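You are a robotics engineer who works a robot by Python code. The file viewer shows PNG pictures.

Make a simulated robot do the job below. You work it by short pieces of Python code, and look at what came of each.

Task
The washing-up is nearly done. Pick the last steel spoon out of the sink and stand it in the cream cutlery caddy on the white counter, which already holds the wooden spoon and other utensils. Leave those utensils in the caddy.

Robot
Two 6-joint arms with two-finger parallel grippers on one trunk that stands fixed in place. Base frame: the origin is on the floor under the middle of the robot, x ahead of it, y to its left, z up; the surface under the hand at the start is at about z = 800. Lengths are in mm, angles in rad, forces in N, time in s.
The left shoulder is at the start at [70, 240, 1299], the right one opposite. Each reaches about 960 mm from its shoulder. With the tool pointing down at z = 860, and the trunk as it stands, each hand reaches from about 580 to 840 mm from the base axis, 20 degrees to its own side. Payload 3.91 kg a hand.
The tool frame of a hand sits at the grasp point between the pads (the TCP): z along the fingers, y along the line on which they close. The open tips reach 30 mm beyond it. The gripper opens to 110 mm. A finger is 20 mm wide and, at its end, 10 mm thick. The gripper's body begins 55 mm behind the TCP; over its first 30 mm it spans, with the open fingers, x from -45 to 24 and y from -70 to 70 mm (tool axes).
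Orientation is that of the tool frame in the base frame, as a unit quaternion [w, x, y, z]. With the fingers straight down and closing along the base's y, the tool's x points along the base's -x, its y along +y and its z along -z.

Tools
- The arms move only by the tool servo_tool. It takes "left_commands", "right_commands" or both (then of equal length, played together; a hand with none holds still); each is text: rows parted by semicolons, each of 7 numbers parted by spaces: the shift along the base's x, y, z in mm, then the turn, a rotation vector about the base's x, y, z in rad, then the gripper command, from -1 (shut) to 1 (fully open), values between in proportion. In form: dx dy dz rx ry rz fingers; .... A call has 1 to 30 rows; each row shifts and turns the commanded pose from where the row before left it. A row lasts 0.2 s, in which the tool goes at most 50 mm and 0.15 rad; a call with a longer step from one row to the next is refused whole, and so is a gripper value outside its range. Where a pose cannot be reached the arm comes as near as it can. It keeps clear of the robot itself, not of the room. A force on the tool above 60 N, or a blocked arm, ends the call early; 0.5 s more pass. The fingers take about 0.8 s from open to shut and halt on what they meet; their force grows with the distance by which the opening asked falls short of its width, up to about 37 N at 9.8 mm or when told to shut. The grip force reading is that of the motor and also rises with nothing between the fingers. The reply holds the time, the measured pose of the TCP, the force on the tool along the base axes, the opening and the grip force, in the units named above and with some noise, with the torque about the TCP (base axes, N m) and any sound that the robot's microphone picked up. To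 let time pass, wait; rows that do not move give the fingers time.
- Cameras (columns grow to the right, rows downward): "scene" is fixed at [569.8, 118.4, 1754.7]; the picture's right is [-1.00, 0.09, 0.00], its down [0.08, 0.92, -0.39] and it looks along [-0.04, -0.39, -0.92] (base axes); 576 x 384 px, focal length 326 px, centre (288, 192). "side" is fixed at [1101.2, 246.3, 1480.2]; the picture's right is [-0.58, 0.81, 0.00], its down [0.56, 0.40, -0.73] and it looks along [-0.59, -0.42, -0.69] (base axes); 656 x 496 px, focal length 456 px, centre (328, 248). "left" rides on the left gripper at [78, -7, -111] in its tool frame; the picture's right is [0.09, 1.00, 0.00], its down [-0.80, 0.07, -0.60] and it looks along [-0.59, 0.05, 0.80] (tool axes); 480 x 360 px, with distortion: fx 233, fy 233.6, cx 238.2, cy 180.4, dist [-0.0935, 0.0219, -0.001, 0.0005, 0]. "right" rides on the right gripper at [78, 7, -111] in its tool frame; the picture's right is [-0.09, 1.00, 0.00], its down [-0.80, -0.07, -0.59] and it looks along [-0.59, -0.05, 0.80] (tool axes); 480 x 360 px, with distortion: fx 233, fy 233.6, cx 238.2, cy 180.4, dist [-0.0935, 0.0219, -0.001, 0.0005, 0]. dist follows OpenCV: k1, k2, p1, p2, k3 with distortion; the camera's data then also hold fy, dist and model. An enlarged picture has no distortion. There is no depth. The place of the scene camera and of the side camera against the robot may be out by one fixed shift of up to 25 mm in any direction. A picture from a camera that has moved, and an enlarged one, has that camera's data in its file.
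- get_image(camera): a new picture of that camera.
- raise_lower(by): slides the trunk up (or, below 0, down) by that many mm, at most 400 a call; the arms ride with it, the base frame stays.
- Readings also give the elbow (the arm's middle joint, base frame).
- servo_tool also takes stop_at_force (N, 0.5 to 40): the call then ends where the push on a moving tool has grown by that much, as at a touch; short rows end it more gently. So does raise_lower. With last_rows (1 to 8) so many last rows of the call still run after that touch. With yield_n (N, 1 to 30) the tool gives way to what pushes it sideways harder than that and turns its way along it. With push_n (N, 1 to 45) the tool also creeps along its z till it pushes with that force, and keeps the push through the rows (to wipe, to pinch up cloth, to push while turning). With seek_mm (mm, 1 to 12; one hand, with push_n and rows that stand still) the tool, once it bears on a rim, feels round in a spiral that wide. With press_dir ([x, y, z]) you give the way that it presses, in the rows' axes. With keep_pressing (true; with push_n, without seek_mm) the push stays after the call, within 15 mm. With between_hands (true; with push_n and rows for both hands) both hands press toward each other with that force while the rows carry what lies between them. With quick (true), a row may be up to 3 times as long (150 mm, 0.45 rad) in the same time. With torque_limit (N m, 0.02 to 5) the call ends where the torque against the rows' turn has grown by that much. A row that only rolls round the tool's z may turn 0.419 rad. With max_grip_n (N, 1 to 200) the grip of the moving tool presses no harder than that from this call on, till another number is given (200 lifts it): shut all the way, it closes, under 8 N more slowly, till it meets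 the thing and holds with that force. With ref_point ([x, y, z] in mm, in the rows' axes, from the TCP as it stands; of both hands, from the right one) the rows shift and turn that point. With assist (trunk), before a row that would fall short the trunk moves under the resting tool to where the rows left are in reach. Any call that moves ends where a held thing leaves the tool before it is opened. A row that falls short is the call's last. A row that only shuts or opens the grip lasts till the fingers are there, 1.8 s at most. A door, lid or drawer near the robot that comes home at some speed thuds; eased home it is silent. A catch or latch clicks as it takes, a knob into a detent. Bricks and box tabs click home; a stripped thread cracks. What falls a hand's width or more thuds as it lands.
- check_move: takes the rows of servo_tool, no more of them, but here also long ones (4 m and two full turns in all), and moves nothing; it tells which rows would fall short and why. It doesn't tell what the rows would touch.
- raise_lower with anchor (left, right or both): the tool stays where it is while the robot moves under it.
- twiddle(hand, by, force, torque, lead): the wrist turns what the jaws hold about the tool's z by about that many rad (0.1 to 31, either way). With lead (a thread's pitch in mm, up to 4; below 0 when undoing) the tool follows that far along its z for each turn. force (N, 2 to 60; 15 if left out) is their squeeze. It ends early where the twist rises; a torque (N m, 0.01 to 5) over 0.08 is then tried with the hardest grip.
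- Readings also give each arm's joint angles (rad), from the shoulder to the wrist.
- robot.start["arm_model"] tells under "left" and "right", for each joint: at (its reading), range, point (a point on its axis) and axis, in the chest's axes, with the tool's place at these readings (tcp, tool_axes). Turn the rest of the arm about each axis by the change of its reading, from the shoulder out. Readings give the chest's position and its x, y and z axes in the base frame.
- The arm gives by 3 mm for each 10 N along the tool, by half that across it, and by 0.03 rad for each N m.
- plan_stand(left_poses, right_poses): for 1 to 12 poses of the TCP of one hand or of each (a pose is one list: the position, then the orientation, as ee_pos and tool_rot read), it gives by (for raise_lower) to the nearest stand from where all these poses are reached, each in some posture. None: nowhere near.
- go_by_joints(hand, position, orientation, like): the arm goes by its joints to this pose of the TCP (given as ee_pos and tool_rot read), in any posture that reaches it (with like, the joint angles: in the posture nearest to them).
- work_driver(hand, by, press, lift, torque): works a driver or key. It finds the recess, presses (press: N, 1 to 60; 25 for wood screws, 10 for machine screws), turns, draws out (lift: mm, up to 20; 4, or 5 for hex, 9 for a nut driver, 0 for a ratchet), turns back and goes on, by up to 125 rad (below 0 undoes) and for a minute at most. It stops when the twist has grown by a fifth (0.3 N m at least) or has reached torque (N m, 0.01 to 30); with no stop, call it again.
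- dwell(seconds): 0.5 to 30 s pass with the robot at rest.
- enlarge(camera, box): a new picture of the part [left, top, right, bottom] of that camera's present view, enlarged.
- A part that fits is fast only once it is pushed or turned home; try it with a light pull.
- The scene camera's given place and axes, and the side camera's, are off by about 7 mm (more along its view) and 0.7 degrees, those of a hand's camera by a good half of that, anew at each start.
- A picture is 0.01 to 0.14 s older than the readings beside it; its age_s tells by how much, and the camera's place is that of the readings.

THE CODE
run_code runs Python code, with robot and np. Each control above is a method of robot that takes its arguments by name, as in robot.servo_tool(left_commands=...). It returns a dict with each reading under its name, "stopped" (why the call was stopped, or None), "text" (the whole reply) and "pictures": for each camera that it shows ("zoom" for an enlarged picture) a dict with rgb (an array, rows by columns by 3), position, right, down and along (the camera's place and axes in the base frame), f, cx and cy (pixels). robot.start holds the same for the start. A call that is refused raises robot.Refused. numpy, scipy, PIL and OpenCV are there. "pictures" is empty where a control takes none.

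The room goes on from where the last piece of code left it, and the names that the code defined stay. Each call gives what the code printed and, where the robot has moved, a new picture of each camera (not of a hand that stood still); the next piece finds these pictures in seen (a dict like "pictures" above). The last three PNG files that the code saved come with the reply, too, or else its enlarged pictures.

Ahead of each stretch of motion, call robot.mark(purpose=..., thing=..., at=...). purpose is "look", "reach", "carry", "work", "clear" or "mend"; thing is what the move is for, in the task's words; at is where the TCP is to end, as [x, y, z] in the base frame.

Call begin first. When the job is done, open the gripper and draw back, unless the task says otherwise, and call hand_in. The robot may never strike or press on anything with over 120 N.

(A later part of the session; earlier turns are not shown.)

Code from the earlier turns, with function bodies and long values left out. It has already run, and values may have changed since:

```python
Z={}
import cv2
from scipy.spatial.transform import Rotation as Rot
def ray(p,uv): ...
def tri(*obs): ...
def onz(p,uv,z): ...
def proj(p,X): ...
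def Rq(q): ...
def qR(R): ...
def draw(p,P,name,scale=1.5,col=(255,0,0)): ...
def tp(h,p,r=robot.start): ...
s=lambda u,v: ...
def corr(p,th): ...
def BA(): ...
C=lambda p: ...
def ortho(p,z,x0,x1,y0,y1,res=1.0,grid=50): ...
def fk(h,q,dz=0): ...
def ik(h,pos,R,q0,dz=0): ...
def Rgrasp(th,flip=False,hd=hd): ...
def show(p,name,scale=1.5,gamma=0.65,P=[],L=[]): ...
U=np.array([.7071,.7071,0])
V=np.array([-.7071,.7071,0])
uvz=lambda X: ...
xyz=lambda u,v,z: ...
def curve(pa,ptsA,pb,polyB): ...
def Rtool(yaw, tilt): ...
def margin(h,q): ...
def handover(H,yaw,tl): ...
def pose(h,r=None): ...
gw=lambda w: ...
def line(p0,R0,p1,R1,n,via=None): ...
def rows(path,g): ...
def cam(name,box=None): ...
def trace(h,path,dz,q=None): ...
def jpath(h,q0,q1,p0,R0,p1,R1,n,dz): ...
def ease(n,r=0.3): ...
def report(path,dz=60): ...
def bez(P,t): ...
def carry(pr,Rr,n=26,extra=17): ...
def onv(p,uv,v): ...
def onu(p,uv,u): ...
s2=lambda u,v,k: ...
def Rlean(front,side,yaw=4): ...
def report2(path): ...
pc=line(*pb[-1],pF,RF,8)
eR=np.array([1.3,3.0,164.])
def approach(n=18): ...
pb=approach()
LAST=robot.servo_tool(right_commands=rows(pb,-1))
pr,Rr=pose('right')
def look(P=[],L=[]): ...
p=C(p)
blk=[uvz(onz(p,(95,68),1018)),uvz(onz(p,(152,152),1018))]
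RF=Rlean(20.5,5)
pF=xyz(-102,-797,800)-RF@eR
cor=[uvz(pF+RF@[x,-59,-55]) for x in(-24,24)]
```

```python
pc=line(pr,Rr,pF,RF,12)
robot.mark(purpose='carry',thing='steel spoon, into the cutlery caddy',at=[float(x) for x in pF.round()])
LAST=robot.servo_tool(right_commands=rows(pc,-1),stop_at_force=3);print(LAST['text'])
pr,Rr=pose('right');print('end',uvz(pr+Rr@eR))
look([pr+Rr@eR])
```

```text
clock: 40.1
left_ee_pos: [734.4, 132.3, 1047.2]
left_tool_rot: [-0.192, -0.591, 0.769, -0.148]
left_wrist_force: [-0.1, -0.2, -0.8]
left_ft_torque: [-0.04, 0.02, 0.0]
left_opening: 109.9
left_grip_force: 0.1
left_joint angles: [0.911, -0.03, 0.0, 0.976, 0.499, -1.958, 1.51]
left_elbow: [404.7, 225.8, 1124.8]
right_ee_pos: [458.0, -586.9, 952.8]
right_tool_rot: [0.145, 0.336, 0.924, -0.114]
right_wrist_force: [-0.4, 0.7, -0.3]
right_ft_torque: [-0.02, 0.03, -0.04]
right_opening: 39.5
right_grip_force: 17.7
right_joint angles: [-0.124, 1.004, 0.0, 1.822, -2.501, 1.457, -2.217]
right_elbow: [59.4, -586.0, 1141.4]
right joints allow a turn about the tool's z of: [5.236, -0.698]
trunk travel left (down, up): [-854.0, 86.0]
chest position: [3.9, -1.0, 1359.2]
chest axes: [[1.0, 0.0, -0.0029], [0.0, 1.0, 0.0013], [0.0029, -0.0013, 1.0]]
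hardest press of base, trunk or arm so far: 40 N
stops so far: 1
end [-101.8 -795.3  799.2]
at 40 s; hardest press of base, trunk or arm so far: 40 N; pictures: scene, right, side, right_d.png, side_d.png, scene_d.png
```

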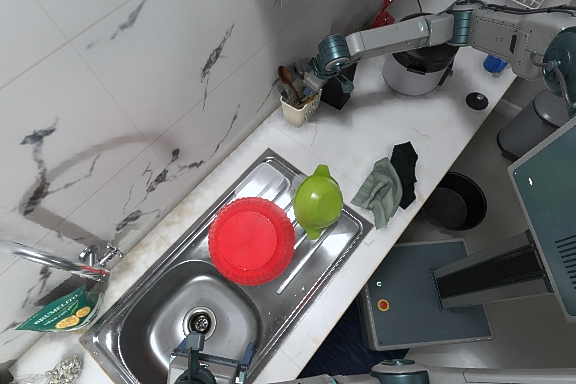

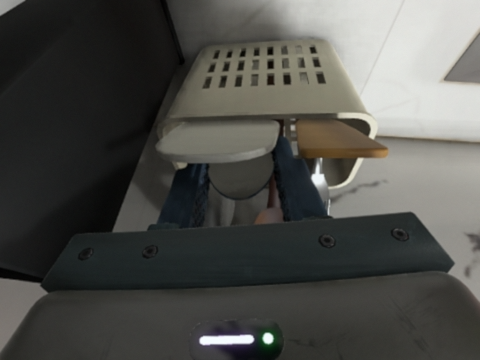

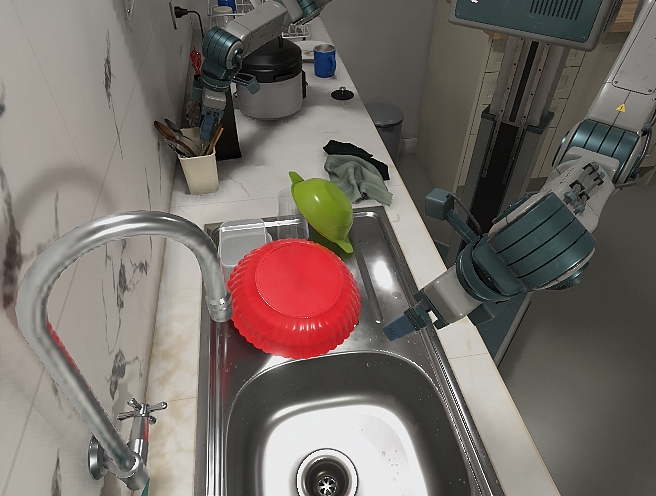

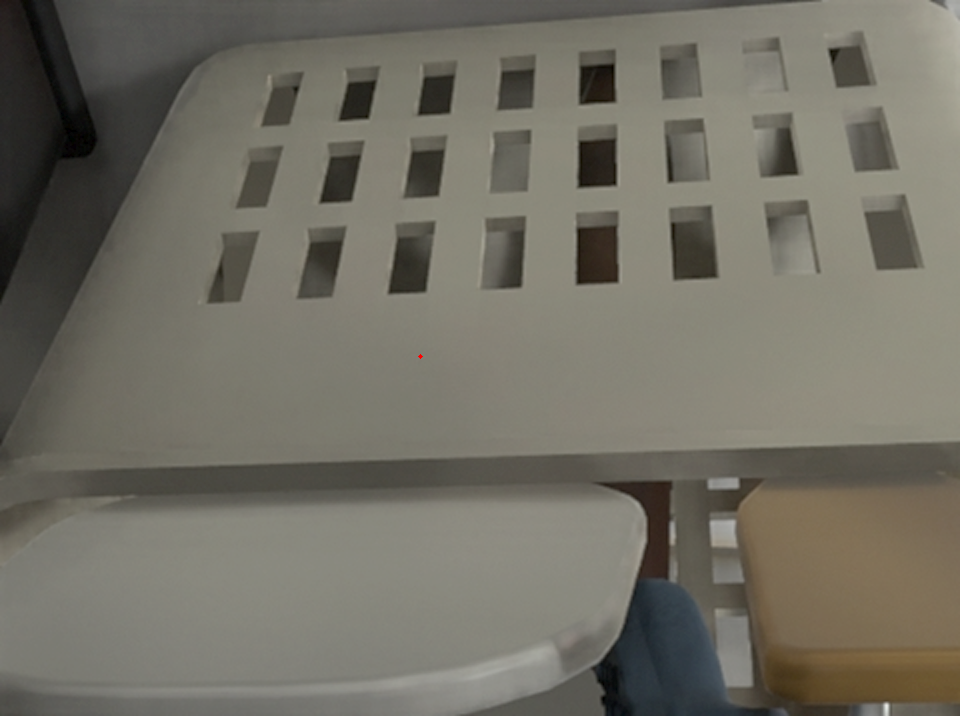

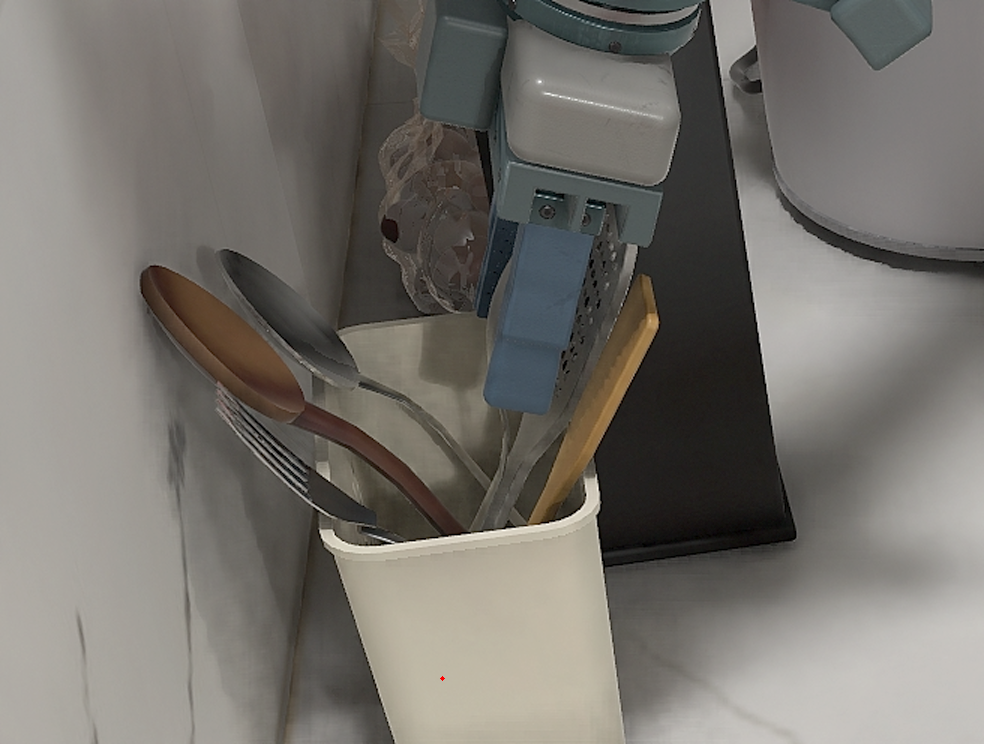

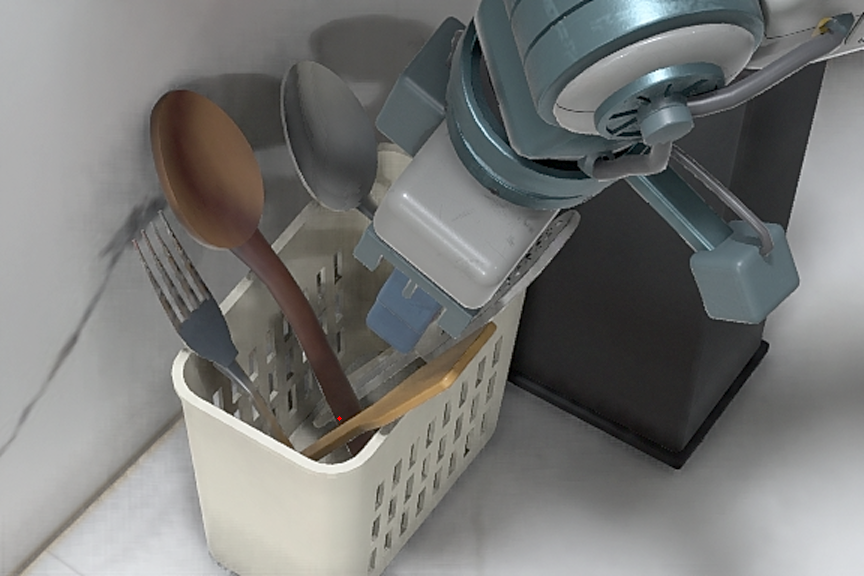

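```python
Z['scene_e']=cam('scene',[280,85,328,117]);show(C(Z['scene_e']),'b.png',gamma=.6,scale=1.7,P=[pr+Rr@eR])
pOut=pr-75*Rr[:,2]+75*V+25*U+[0,0,25]
ctl=[pr,pr-85*Rr[:,2],pr-100*Rr[:,2],pOut]
pw=[(bez(ctl,t),Rr) for t in ease(12)]
for p,R in pw: print('tips',uvz(p+R@[10,0,30]).round(),'wrist',uvz(p-190*R[:,2]).round())
g=np.r_[[gw(56)]*7,np.linspace(gw(56),1,6)[1:]]
print(robot.check_move(right_commands=rows(pw,g))['text'])
```

```text
tips [ -95. -740.  921.] wrist [ -76. -672. 1130.]
tips [ -94. -738.  927.] wrist [ -75. -670. 1135.]
tips [ -93. -733.  941.] wrist [ -74. -664. 1149.]
tips [ -91. -726.  958.] wrist [ -72. -657. 1167.]
tips [ -89. -718.  975.] wrist [ -70. -650. 1183.]
tips [ -87. -711.  988.] wrist [ -68. -643. 1196.]
tips [ -85. -703.  998.] wrist [ -66. -635. 1206.]
tips [ -82. -694. 1005.] wrist [ -63. -625. 1214.]
tips [ -78. -683. 1010.] wrist [ -59. -614. 1219.]
tips [ -74. -669. 1014.] wrist [ -55. -601. 1222.]
tips [ -69. -655. 1016.] wrist [ -50. -586. 1224.]
tips [ -65. -643. 1016.] wrist [ -46. -575. 1225.]
tips [ -64. -639. 1016.] wrist [ -44. -570. 1225.]
every row is in reach
at 40 s; hardest press of base, trunk or arm so far: 40 N; pictures: scene, side, b.png
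```

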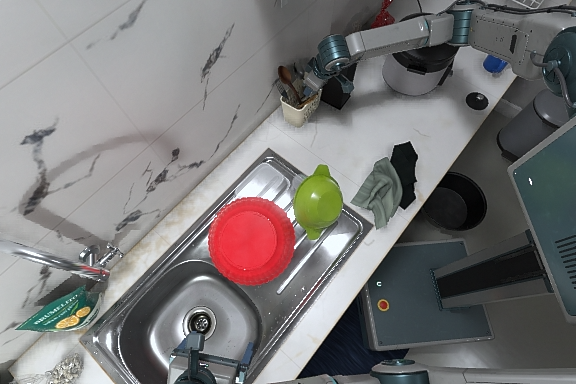

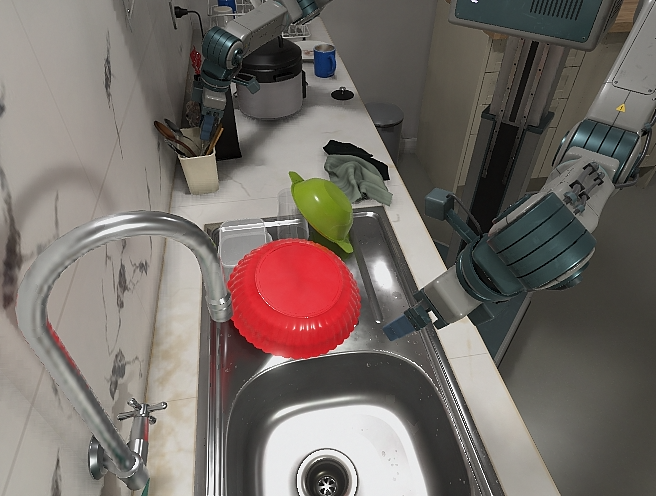

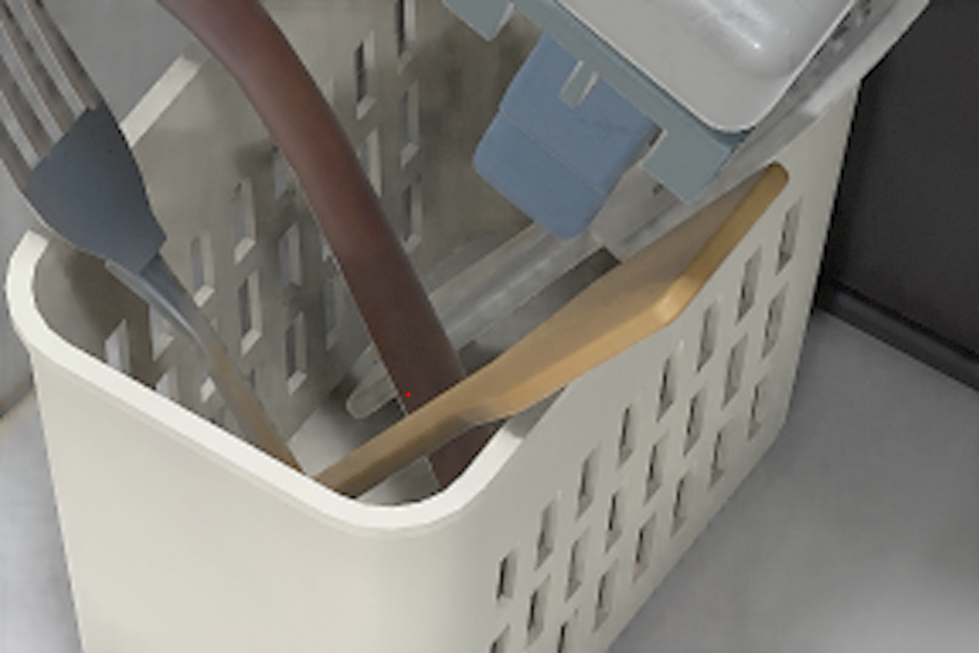

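```python
robot.mark(purpose='clear',thing='steel spoon in the cutlery caddy',at=[float(x) for x in pOut.round()])
LAST=robot.servo_tool(right_commands='0 0 0 0 0 0 %.3f; 0 0 0 0 0 0 %.3f; '%(gw(56),gw(56))+rows(pw,g));print(LAST['text'])
Z['right_f']=cam('right',[130,50,350,215]);Z['side_f']=cam('side',[135,85,267,185]);Z['scene_f']=cam('scene',[260,55,362,123])
for k in('right_f','side_f','scene_f'): show(C(Z[k]),k+'.png',gamma=.7)
```

```text
clock: 43.8
left_ee_pos: [734.5, 132.2, 1047.2]
left_tool_rot: [-0.192, -0.591, 0.769, -0.148]
left_wrist_force: [0.2, 0.6, -0.1]
left_ft_torque: [0.0, -0.01, 0.01]
left_opening: 109.9
left_grip_force: 0.1
left_joint angles: [0.911, -0.031, 0.0, 0.976, 0.497, -1.958, 1.51]
left_elbow: [405.4, 227.2, 1128.1]
right_ee_pos: [409.2, -492.5, 1046.8]
right_tool_rot: [0.146, 0.336, 0.924, -0.114]
right_wrist_force: [-1.1, -0.5, 0.1]
right_ft_torque: [-0.01, 0.02, -0.01]
right_opening: 110.2
right_grip_force: 0.0
right_joint angles: [-0.19, 1.204, 0.0, 2.225, -2.351, 1.648, -1.866]
right_elbow: [59.9, -623.6, 1213.6]
right joints allow a turn about the tool's z of: [4.887, -1.047]
trunk travel left (down, up): [-854.0, 86.0]
chest position: [3.9, -1.0, 1359.2]
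chest axes: [[1.0, 0.0, -0.0029], [0.0, 1.0, 0.0014], [0.0029, -0.0014, 1.0]]
hardest press of base, trunk or arm so far: 40 N
stops so far: 1
at 44 s; hardest press of base, trunk or arm so far: 40 N; pictures: scene, right, side, right_f.png, side_f.png, scene_f.png
```

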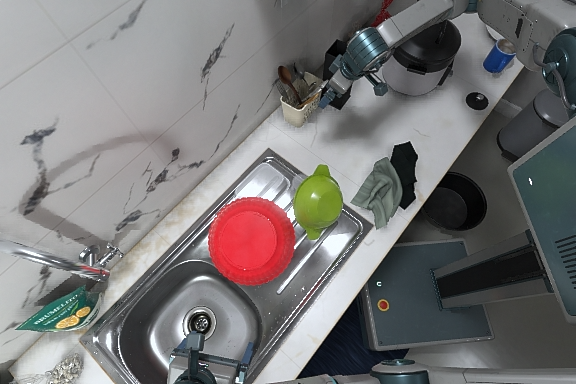

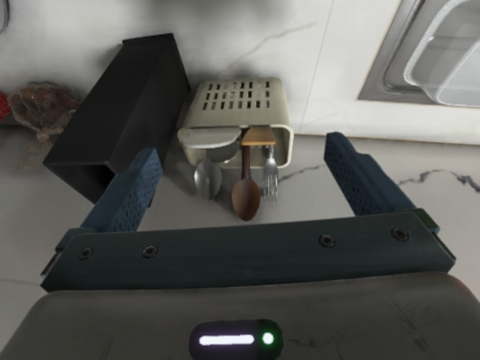

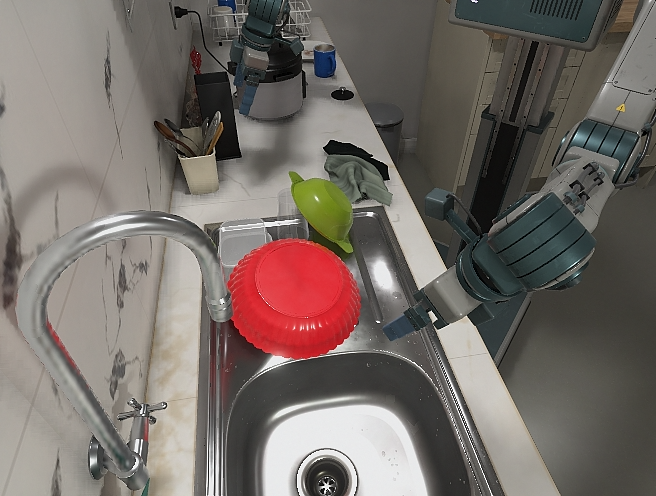

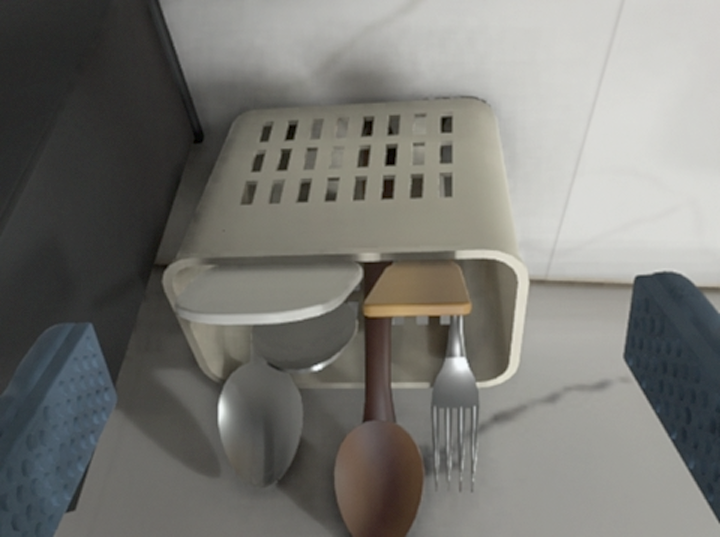

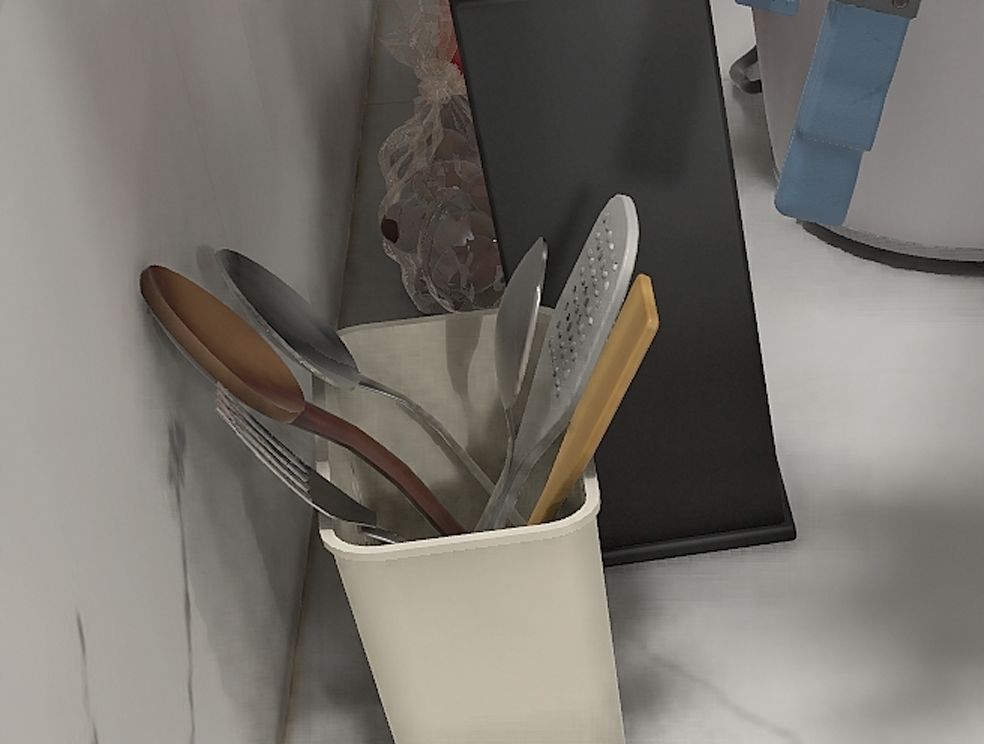

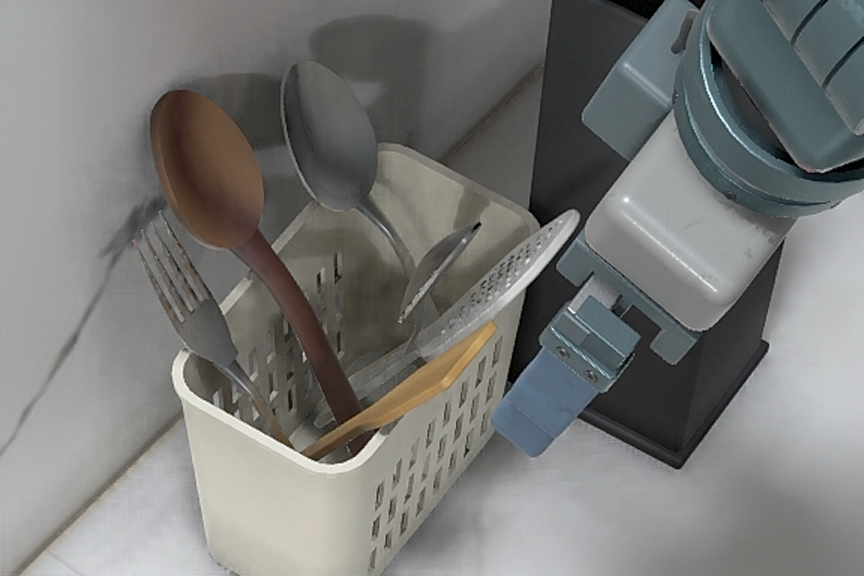

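```python
X,e=tri((C(Z['side_f']),s(542,237)),(C(Z['scene_f']),s(477,225)),(C(Z['right_f']),s(312,371)));print('tip',uvz(X),e,'lean',np.degrees(np.arccos(min(1,(X[2]-804)/177))))
r=robot.dwell(seconds=2);print(r['stopped'],[l for l in r['text'].split('\n') if 'sound' in l or 'heard' in l])
a=cam('side',[135,85,267,185]);b=cam('scene',[260,55,362,123])
for n_,p,q in(('side',a,Z['side_f']),('scene',b,Z['scene_f'])):
    d=np.abs(cv2.GaussianBlur(p['rgb'].astype(np.float32),(5,5),0)-cv2.GaussianBlur(q['rgb'].astype(np.float32),(5,5),0)).max(2);print(n_,d.max(),(d>20).sum())
show(a,'a.png',gamma=.7)
```

```text
tip [ -86.4 -727.3  970.5] [2.8, 5.8, 6.3] lean 19.834274588063963
None []
side 12.359375 0
scene 29.269531 19
at 46 s; hardest press of base, trunk or arm so far: 40 N; pictures: scene, side, a.png
```

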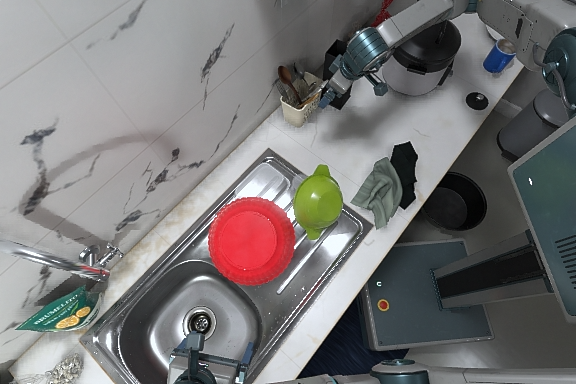

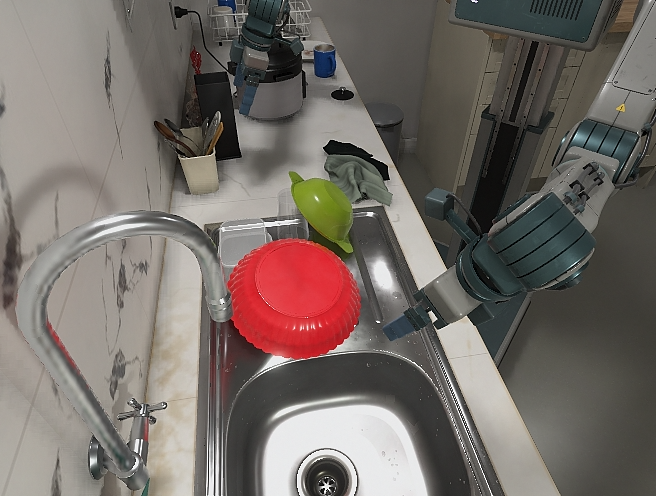

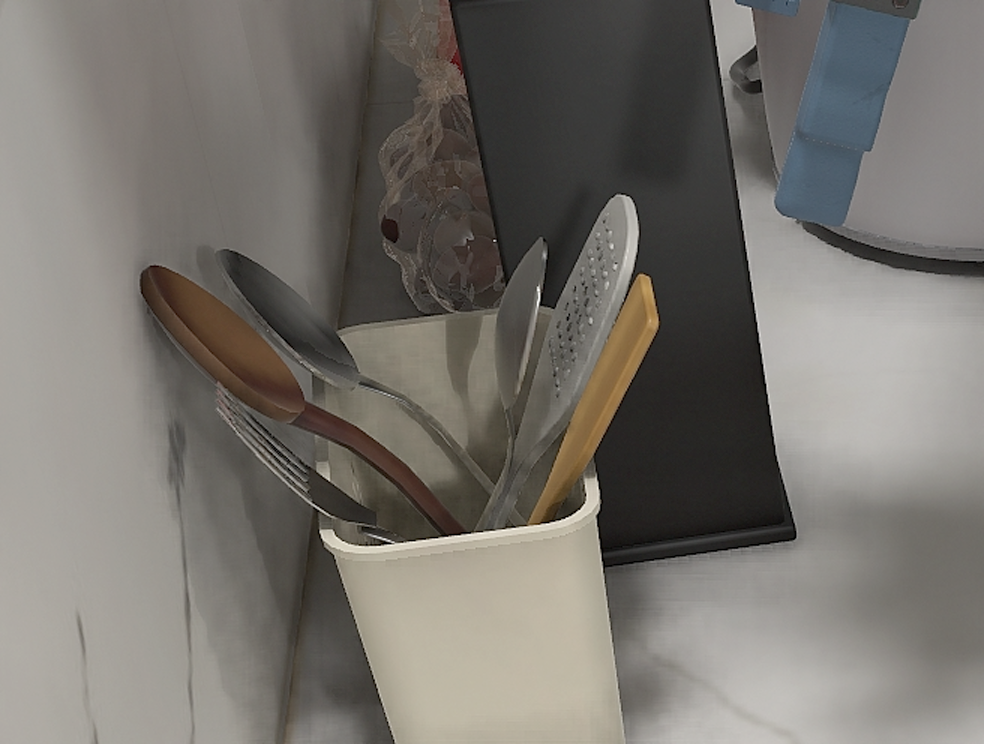

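Request:
hand_in()

```text
Handed in.
```

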